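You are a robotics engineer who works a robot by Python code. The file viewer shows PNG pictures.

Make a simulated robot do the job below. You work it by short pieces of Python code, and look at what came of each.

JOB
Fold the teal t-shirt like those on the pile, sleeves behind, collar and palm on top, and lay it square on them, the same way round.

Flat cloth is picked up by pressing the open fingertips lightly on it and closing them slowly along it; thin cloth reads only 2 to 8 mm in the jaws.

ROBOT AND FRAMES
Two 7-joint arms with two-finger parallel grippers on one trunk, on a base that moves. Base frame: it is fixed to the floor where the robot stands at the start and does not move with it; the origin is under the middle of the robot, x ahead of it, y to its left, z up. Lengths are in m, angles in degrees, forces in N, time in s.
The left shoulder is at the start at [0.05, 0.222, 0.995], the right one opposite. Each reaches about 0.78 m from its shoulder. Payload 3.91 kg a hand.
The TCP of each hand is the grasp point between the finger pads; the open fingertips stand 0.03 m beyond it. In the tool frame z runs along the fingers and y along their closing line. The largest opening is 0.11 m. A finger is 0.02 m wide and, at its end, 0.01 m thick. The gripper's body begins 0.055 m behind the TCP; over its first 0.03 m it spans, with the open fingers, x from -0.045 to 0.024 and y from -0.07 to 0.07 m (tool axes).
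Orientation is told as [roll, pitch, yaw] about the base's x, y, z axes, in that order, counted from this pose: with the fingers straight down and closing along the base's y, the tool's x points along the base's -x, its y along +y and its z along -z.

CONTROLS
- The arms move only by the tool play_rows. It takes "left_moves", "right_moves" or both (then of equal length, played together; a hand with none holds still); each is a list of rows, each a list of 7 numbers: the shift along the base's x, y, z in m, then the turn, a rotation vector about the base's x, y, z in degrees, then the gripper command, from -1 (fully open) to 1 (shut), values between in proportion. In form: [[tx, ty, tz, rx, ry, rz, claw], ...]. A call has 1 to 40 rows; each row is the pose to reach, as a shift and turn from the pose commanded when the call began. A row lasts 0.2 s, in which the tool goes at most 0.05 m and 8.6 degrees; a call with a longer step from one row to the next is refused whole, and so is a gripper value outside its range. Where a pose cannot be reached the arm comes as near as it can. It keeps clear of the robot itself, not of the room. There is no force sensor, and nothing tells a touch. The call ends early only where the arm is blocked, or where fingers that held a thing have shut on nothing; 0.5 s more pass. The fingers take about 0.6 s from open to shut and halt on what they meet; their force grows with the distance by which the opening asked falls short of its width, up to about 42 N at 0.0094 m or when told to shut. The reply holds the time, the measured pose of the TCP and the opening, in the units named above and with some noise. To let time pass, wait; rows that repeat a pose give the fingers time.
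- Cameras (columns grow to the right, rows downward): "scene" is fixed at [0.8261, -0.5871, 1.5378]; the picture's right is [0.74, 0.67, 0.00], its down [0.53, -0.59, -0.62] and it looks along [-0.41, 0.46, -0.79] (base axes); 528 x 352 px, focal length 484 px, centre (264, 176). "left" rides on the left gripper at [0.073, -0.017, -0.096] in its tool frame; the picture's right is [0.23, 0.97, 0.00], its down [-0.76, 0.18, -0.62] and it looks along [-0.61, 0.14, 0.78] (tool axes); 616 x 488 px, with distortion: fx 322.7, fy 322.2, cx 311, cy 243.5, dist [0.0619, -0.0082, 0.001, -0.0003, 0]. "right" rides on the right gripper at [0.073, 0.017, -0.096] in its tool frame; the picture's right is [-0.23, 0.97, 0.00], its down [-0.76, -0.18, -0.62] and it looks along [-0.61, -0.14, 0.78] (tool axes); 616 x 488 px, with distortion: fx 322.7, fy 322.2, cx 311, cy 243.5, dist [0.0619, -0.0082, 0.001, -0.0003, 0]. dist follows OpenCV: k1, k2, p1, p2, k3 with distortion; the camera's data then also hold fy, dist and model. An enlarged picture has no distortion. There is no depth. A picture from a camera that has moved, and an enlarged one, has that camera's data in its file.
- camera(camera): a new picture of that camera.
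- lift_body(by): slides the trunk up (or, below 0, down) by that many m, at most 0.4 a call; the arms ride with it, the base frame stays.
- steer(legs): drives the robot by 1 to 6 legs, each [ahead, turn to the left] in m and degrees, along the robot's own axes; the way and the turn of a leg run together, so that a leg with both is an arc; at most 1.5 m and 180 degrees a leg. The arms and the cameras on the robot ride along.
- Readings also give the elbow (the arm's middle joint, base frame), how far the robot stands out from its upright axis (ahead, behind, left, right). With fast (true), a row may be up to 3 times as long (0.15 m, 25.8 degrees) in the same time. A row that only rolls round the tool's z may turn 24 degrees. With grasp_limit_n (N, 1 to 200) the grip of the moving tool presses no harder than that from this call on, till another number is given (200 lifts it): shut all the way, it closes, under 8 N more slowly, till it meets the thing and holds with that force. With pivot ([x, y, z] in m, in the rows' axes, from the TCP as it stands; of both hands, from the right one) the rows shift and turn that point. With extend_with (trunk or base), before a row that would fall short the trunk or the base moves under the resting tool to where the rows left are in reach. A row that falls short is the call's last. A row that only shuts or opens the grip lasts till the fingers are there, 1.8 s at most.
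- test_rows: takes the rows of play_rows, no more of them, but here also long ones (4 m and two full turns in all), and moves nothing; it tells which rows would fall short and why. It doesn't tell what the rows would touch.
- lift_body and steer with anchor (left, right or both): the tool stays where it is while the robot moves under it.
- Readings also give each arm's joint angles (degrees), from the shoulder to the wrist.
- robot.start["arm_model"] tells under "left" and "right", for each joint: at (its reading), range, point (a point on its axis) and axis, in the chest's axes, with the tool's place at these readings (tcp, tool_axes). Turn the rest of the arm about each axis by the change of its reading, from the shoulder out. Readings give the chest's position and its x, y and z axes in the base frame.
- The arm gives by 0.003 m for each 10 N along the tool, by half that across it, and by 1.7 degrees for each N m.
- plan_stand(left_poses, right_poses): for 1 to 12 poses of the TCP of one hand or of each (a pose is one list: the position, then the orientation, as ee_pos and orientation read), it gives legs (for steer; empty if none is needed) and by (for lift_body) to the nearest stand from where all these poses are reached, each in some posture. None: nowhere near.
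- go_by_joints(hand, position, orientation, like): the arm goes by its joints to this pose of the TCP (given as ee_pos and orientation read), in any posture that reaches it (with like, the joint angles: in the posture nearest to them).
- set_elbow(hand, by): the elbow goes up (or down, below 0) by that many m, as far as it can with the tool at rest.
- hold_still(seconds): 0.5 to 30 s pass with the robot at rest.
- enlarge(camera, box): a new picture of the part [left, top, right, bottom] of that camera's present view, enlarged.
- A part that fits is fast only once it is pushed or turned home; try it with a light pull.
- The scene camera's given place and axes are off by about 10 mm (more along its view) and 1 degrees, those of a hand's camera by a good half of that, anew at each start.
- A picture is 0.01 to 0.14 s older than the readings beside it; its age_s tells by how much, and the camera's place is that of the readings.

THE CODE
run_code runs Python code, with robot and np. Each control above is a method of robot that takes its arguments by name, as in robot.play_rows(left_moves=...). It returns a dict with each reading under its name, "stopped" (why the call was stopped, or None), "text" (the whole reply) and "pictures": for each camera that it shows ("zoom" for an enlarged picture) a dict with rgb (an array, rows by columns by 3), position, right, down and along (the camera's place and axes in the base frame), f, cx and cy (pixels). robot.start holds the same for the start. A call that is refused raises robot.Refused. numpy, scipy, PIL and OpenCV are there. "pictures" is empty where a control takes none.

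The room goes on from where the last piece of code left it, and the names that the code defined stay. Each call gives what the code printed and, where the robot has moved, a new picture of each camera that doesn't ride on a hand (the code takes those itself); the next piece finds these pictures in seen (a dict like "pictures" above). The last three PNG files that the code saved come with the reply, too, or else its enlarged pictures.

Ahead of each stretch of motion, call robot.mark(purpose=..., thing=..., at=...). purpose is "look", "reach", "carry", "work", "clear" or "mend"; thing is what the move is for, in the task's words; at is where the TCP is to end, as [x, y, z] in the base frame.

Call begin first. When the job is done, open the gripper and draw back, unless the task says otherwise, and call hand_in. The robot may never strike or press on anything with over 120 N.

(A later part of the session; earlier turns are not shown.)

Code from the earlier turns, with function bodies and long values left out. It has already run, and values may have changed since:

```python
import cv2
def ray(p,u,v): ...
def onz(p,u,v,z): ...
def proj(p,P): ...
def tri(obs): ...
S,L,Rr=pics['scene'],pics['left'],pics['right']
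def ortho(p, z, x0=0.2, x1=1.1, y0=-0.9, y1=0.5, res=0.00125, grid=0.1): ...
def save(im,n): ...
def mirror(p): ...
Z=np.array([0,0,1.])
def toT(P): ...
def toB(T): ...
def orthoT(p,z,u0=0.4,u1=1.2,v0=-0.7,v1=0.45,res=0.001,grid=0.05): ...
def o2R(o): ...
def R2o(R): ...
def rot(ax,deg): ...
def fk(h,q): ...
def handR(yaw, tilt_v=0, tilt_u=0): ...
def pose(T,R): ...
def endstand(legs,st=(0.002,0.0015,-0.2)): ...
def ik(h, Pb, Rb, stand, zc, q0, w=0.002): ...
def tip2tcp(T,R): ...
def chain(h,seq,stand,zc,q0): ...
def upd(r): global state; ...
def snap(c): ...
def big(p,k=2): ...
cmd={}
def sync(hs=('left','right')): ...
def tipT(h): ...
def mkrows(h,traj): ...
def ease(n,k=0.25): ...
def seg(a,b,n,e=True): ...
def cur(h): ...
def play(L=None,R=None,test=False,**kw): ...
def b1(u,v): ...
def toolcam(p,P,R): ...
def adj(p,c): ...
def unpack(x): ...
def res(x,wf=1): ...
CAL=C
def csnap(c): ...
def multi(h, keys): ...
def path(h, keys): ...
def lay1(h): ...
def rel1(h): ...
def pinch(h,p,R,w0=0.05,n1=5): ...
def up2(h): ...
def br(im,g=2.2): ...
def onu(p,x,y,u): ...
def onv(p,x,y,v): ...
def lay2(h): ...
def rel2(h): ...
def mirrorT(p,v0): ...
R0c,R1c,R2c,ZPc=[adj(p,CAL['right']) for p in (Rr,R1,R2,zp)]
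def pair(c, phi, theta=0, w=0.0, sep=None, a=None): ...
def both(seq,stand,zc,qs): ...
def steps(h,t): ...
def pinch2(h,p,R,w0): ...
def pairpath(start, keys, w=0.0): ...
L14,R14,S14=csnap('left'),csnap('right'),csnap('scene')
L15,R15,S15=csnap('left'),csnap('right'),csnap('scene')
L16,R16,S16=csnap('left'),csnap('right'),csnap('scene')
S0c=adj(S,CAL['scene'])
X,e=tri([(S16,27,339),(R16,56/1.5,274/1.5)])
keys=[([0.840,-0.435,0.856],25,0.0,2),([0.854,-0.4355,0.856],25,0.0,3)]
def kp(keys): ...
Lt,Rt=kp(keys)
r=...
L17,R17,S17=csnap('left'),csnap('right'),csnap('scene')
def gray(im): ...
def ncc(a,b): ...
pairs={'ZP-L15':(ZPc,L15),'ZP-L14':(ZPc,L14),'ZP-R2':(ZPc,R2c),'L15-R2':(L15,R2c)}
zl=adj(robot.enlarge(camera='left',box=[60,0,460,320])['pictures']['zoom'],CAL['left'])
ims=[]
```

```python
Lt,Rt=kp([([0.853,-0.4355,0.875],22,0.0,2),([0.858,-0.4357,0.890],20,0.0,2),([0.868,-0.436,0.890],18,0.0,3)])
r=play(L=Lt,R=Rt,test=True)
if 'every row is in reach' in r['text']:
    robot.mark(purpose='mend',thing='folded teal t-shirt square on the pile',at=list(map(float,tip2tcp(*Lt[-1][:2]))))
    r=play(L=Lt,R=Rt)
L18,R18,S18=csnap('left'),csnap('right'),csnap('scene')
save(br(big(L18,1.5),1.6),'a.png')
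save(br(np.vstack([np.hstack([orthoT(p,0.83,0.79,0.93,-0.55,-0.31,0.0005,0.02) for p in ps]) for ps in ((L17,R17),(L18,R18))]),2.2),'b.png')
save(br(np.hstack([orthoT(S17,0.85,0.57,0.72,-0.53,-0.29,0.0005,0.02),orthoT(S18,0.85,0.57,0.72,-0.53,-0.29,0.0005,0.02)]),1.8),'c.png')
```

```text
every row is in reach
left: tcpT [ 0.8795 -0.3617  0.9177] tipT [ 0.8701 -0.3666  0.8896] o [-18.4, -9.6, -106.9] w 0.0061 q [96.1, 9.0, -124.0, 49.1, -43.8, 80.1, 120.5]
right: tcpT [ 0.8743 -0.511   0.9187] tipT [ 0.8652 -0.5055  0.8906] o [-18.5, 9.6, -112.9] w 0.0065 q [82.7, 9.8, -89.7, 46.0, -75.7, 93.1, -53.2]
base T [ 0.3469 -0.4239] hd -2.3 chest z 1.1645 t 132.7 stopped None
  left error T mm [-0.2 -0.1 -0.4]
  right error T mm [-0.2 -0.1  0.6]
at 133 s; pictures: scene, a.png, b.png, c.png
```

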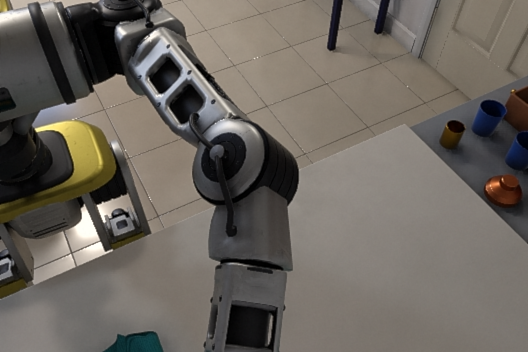

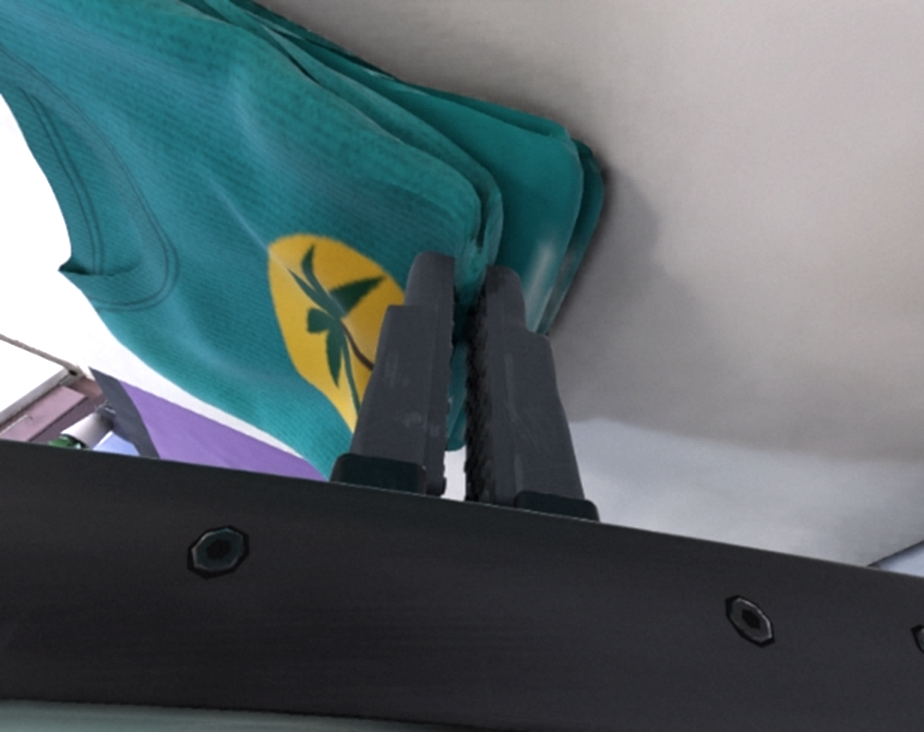

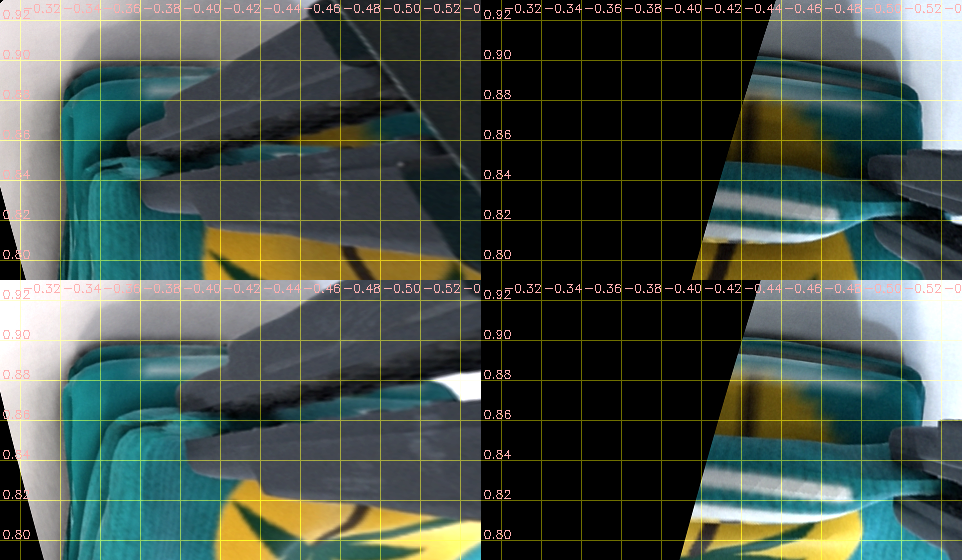

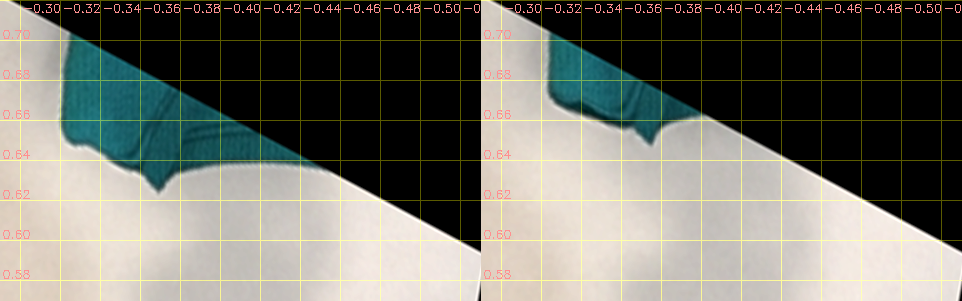

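```python
L1_,R1_=kp([([0.875,-0.4362,0.867],21,0.0,4)])
r=play(L=L1_,R=R1_,test=True)
if 'every row is in reach' in r['text']:
    robot.mark(purpose='carry',thing='folded teal t-shirt square on the pile',at=list(map(float,tip2tcp(*L1_[-1][:2]))))
    r=play(L=L1_,R=R1_)
    Lt,Rt=kp([([0.877,-0.4362,0.871],20,0.026,2),([0.889,-0.4366,0.90],14,0.036,4),([0.872,-0.436,0.96],6,0.07,4),([0.775,-0.432,1.05],0,0.11,6)])
    print(steps('left',Lt),steps('right',Rt))
    r=play(L=Lt,R=Rt,test=True)
    if 'every row is in reach' in r['text']:
        robot.mark(purpose='clear',thing='folded teal t-shirt',at=list(map(float,tip2tcp(*Lt[-1][:2]))))
        r=play(L=Lt,R=Rt)
L19,R19,S19=csnap('left'),csnap('right'),csnap('scene')
save(br(big(L19,1.8),1.4),'a.png');save(br(big(R19,1.5),1.4),'b.png')
save(br(np.hstack([orthoT(p,0.85,0.60,0.94,-0.56,-0.30,0.0005,0.02) for p in (L19,R19)]),1.6),'c.png')
```

```text
every row is in reach
left: tcpT [ 0.8875 -0.3625  0.8947] tipT [ 0.8768 -0.3673  0.8671] o [-21.0, -9.4, -106.6] w 0.0061 q [90.2, 4.1, -123.7, 36.5, -43.2, 85.1, 115.6]
right: tcpT [ 0.8823 -0.5108  0.8948] tipT [ 0.8719 -0.5054  0.8672] o [-21.3, 9.2, -113.5] w 0.0065 q [80.4, 2.9, -90.4, 31.2, -75.7, 95.1, -60.5]
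base T [ 0.3469 -0.4239] hd -2.3 chest z 1.1645 t 134.1 stopped None
  left error T mm [-0.7 -0.6  0.1]
  right error T mm [-0.6  0.4  0.2]
(np.float64(0.03), np.float64(2.2)) (np.float64(0.03), np.float64(2.2))
every row is in reach
left: tcpT [ 0.7777 -0.357   1.0801] tipT [ 0.7775 -0.3622  1.0506] o [0.0, -10.1, -109.9] w 0.1081 q [131.9, 27.2, -124.4, 101.3, -49.2, 65.1, 146.0]
right: tcpT [ 0.7727 -0.5064  1.0795] tipT [ 0.7728 -0.5011  1.05  ] o [-0.2, 10.1, -110.1] w 0.1085 q [101.1, 31.1, -84.8, 99.4, -74.9, 89.8, -20.4]
base T [ 0.3469 -0.4239] hd -2.3 chest z 1.164 t 137.7 stopped None
  left error T mm [0.1 0.4 0.6]
  right error T mm [ 0.3  0.3 -0. ]
at 138 s; pictures: scene, a.png, b.png, c.png
```

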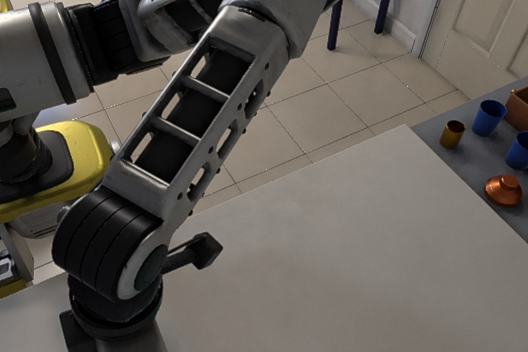

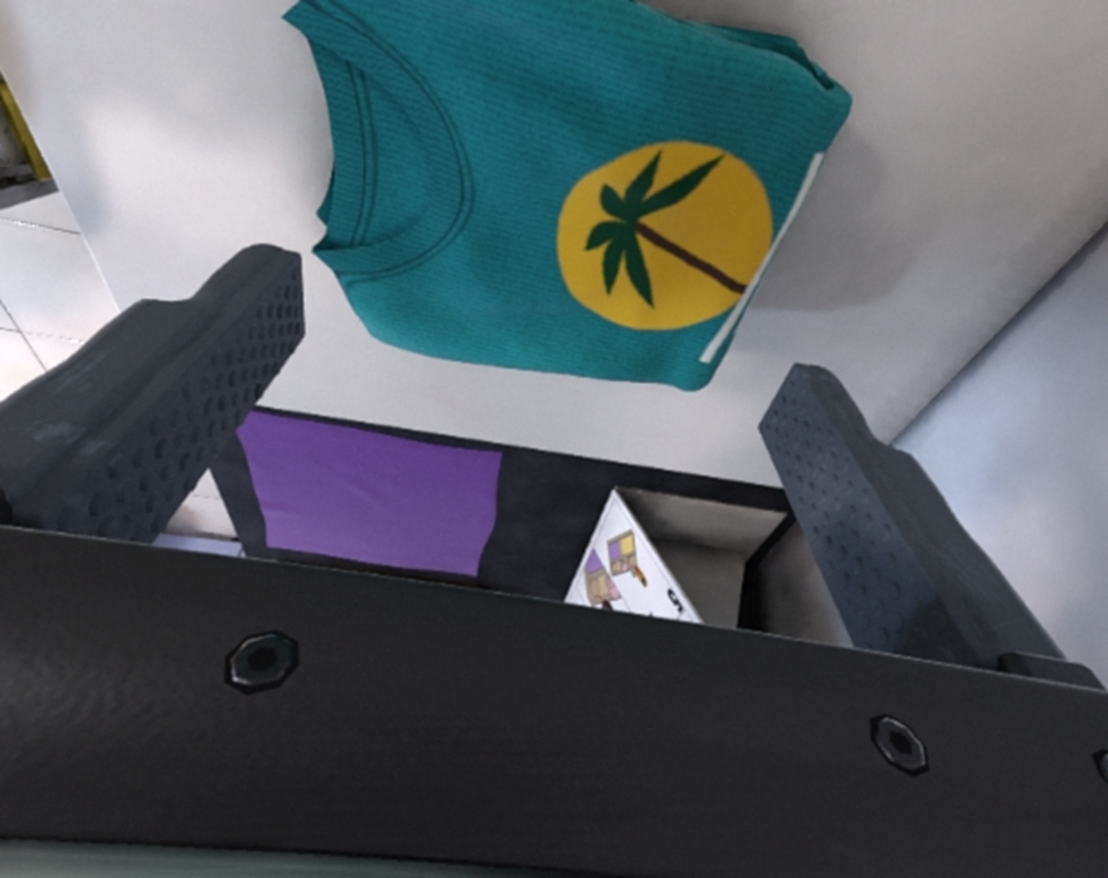

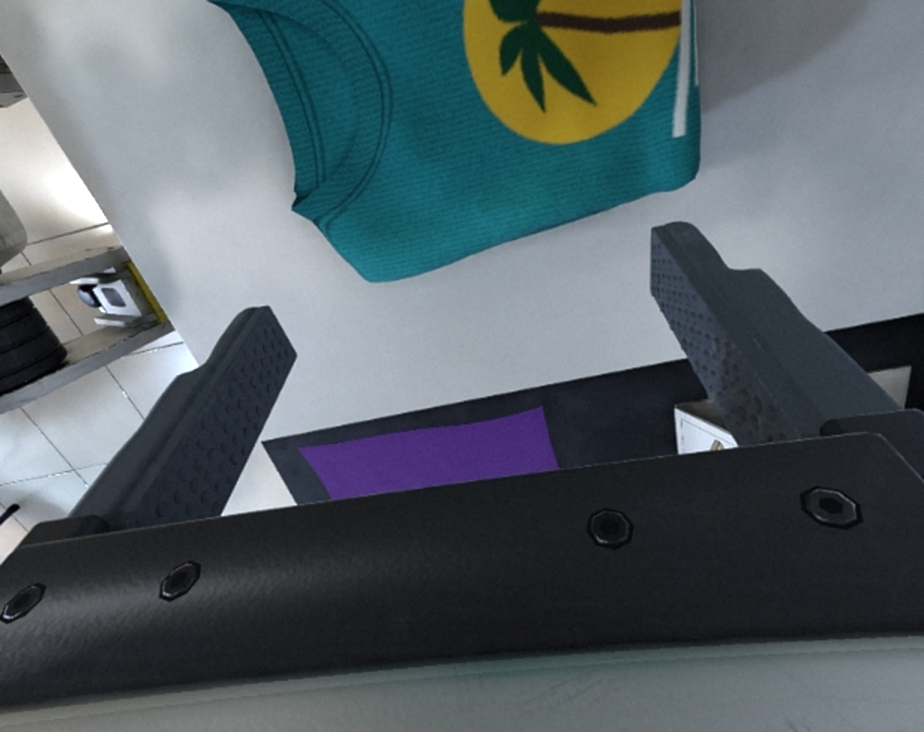

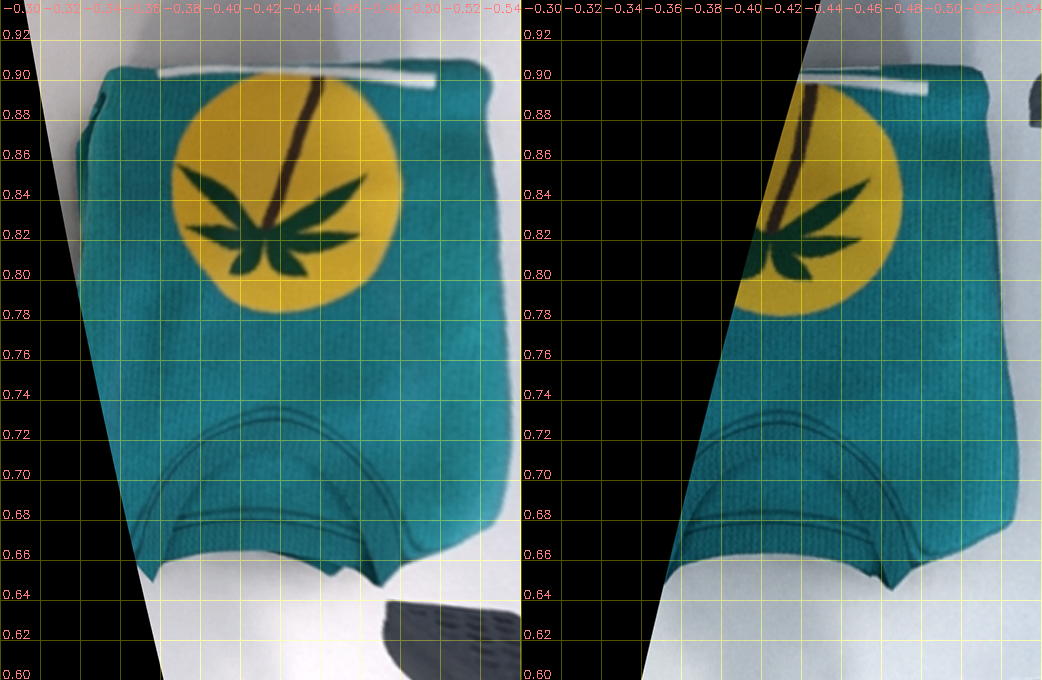

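```python
Lt=path('left',[([0.70,-0.27,1.08],rot(Z,-25)@cmd['left'][1],0.11,7)])
Rt=path('right',[([0.70,-0.56,1.08],cmd['right'][1],0.11,7)])
print(steps('left',Lt),steps('right',Rt))
r=play(L=Lt,R=Rt,test=True)
if 'every row is in reach' in r['text']:
    robot.mark(purpose='clear',thing='folded teal t-shirt',at=list(map(float,tip2tcp(*Lt[-1][:2]))))
    r=play(L=Lt,R=Rt)
L20,R20,S20=csnap('left'),csnap('right'),csnap('scene')
def g2(im):
    g=cv2.cvtColor(im,cv2.COLOR_RGB2GRAY).astype(np.float32);return cv2.GaussianBlur(g,(0,0),1)-cv2.GaussianBlur(g,(0,0),6)
for n,box in dict(collar=(0.66,0.70,-0.47,-0.40),neck=(0.71,0.745,-0.46,-0.40),palm=(0.79,0.84,-0.47,-0.42),bar=(0.87,0.905,-0.5,-0.44)).items():
    sc=[(round(ncc(g2(orthoT(L19,zz,*box,0.0006,0)),g2(orthoT(R19,zz,*box,0.0006,0))),2),round(float(zz),3)) for zz in np.arange(0.83,0.89,0.001)]
    print(n,max(sc))
save(br(big(L20,1.8),1.4),'a.png')
im=br(orthoT(L20,0.855,0.60,0.94,-0.58,-0.28,0.0005,0.02),1.5)
im2=br(orthoT(ZPc,0.833,0.60-.028,0.94-.028,-0.58,-0.28,0.0005,0.02),1.5)
n_=min(len(im),len(im2));save(np.hstack([im[:n_],im2[:n_]]),'b.png')
```

```text
(np.float64(0.026), np.float64(5.3)) (np.float64(0.021), np.float64(0.0))
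every row is in reach
left: tcpT [ 0.702  -0.2648  1.1096] tipT [ 0.6997 -0.2697  1.0801] o [0.2, -10.3, -134.9] w 0.1081 q [139.8, 49.5, -122.0, 117.9, -50.6, 78.6, 122.1]
right: tcpT [ 0.7002 -0.5656  1.1099] tipT [ 0.7002 -0.5603  1.0804] o [-0.3, 10.2, -110.2] w 0.1085 q [104.5, 46.4, -79.6, 117.0, -68.0, 94.0, -16.0]
base T [ 0.3469 -0.4239] hd -2.3 chest z 1.1641 t 139.5 stopped None
  left error T mm [-0.4  0.5  0.1]
  right error T mm [ 0.3 -0.4  0.4]
collar (0.66, 0.849)
neck (0.7, 0.864)
palm (0.93, 0.865)
bar (0.87, 0.872)
at 140 s; pictures: scene, a.png, b.png
```

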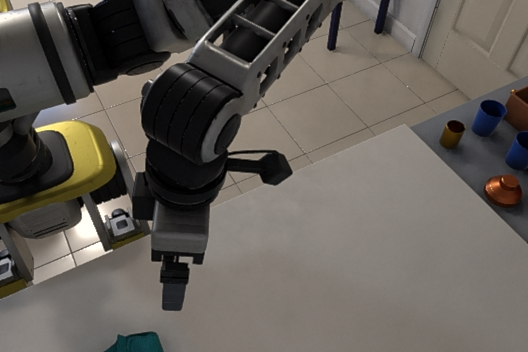

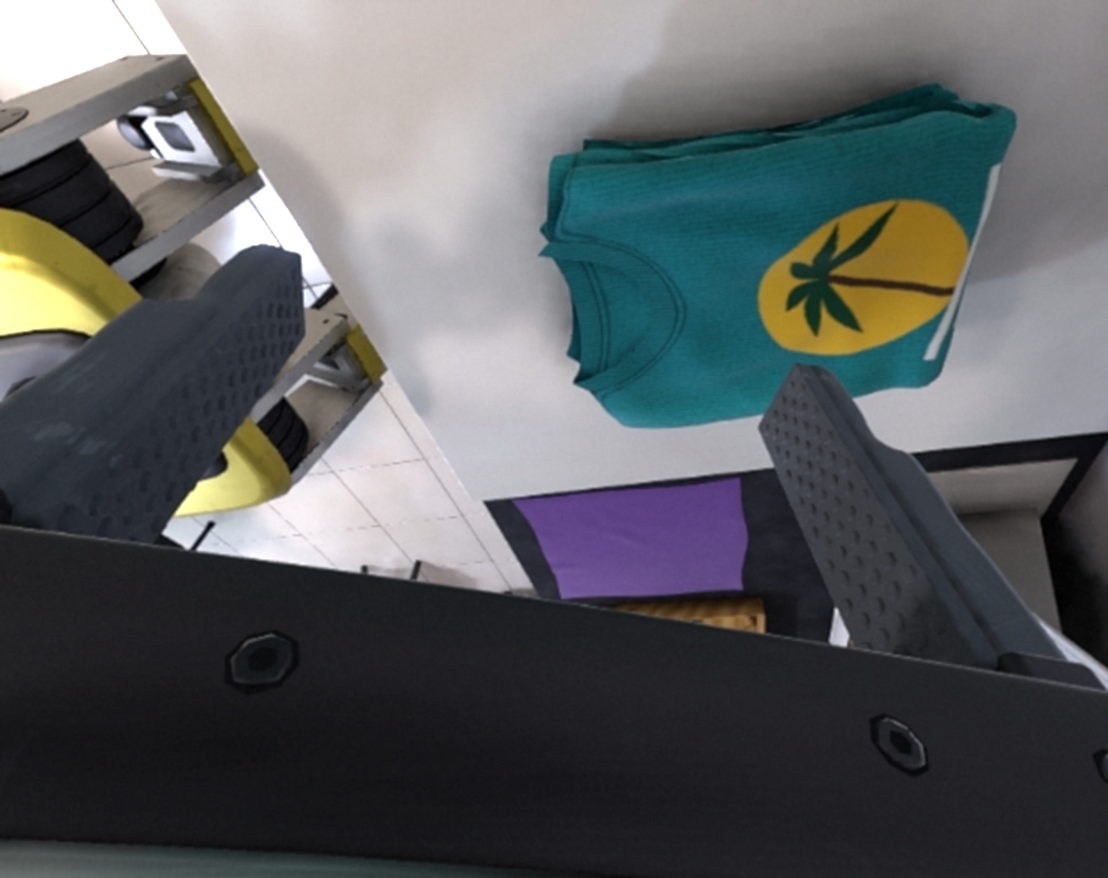

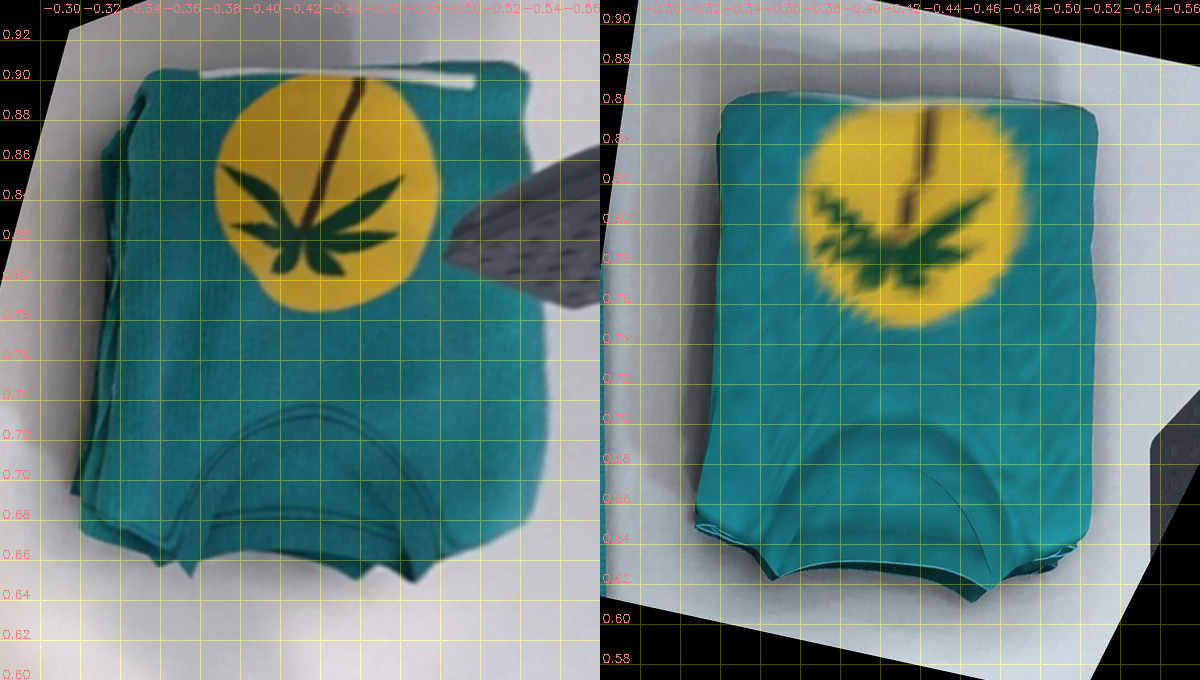

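```python
za=adj(robot.enlarge(camera='left',box=[285,30,580,255])['pictures']['zoom'],CAL['left'])
save(br(big(za,1.8),1.6),'a.png')
save(br(big(R20,1.5),1.5),'b.png')
k=1.8
for n,a,b in [('collar tip R',(575,382),(313,251)),('collar tip L',(539,254),(283,17)),('fold corner L',(1015,113),(851,98)),('fold corner R',(936,381),(706,388)),('pile collar tip R',(566,354),(317,214))]:
    X,e=tri([(L20,a[0]/k,a[1]/k),(L19,b[0]/k,b[1]/k)]);print(n,toT(X).round(3),e)
```

```text
collar tip R [ 0.65  -0.485  0.856] [0.0004, 0.0004]
collar tip L [ 0.652 -0.374  0.856] [0.0001, 0.0001]
fold corner L [ 0.899 -0.351  0.862] [0.0004, 0.0004]
fold corner R [ 0.898 -0.52   0.873] [0.0006, 0.0006]
pile collar tip R [ 0.643 -0.48   0.826] [0.0002, 0.0002]
at 140 s; pictures: a.png, b.png
```

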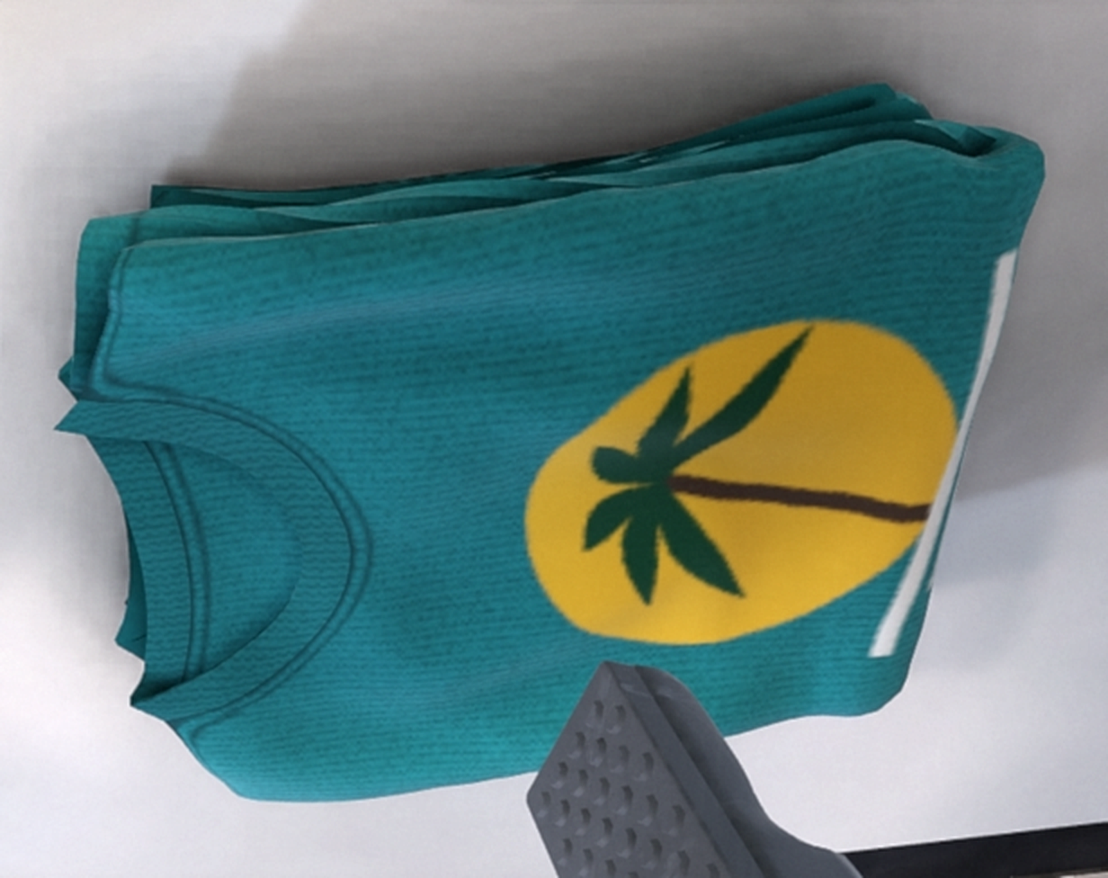

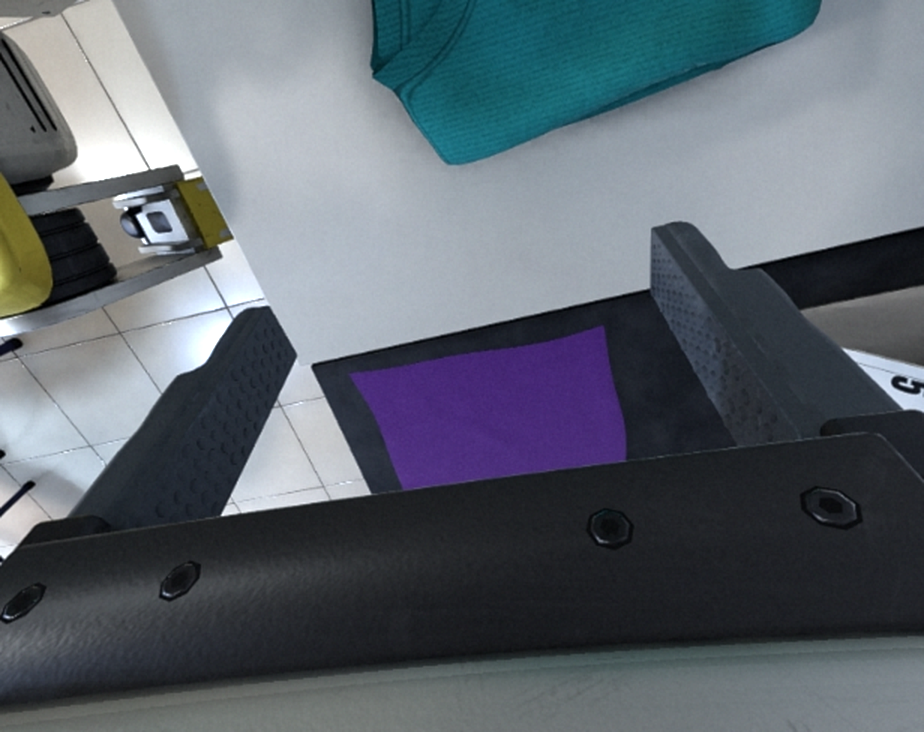

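Request:
hand_in()

```text
Handed in.
```

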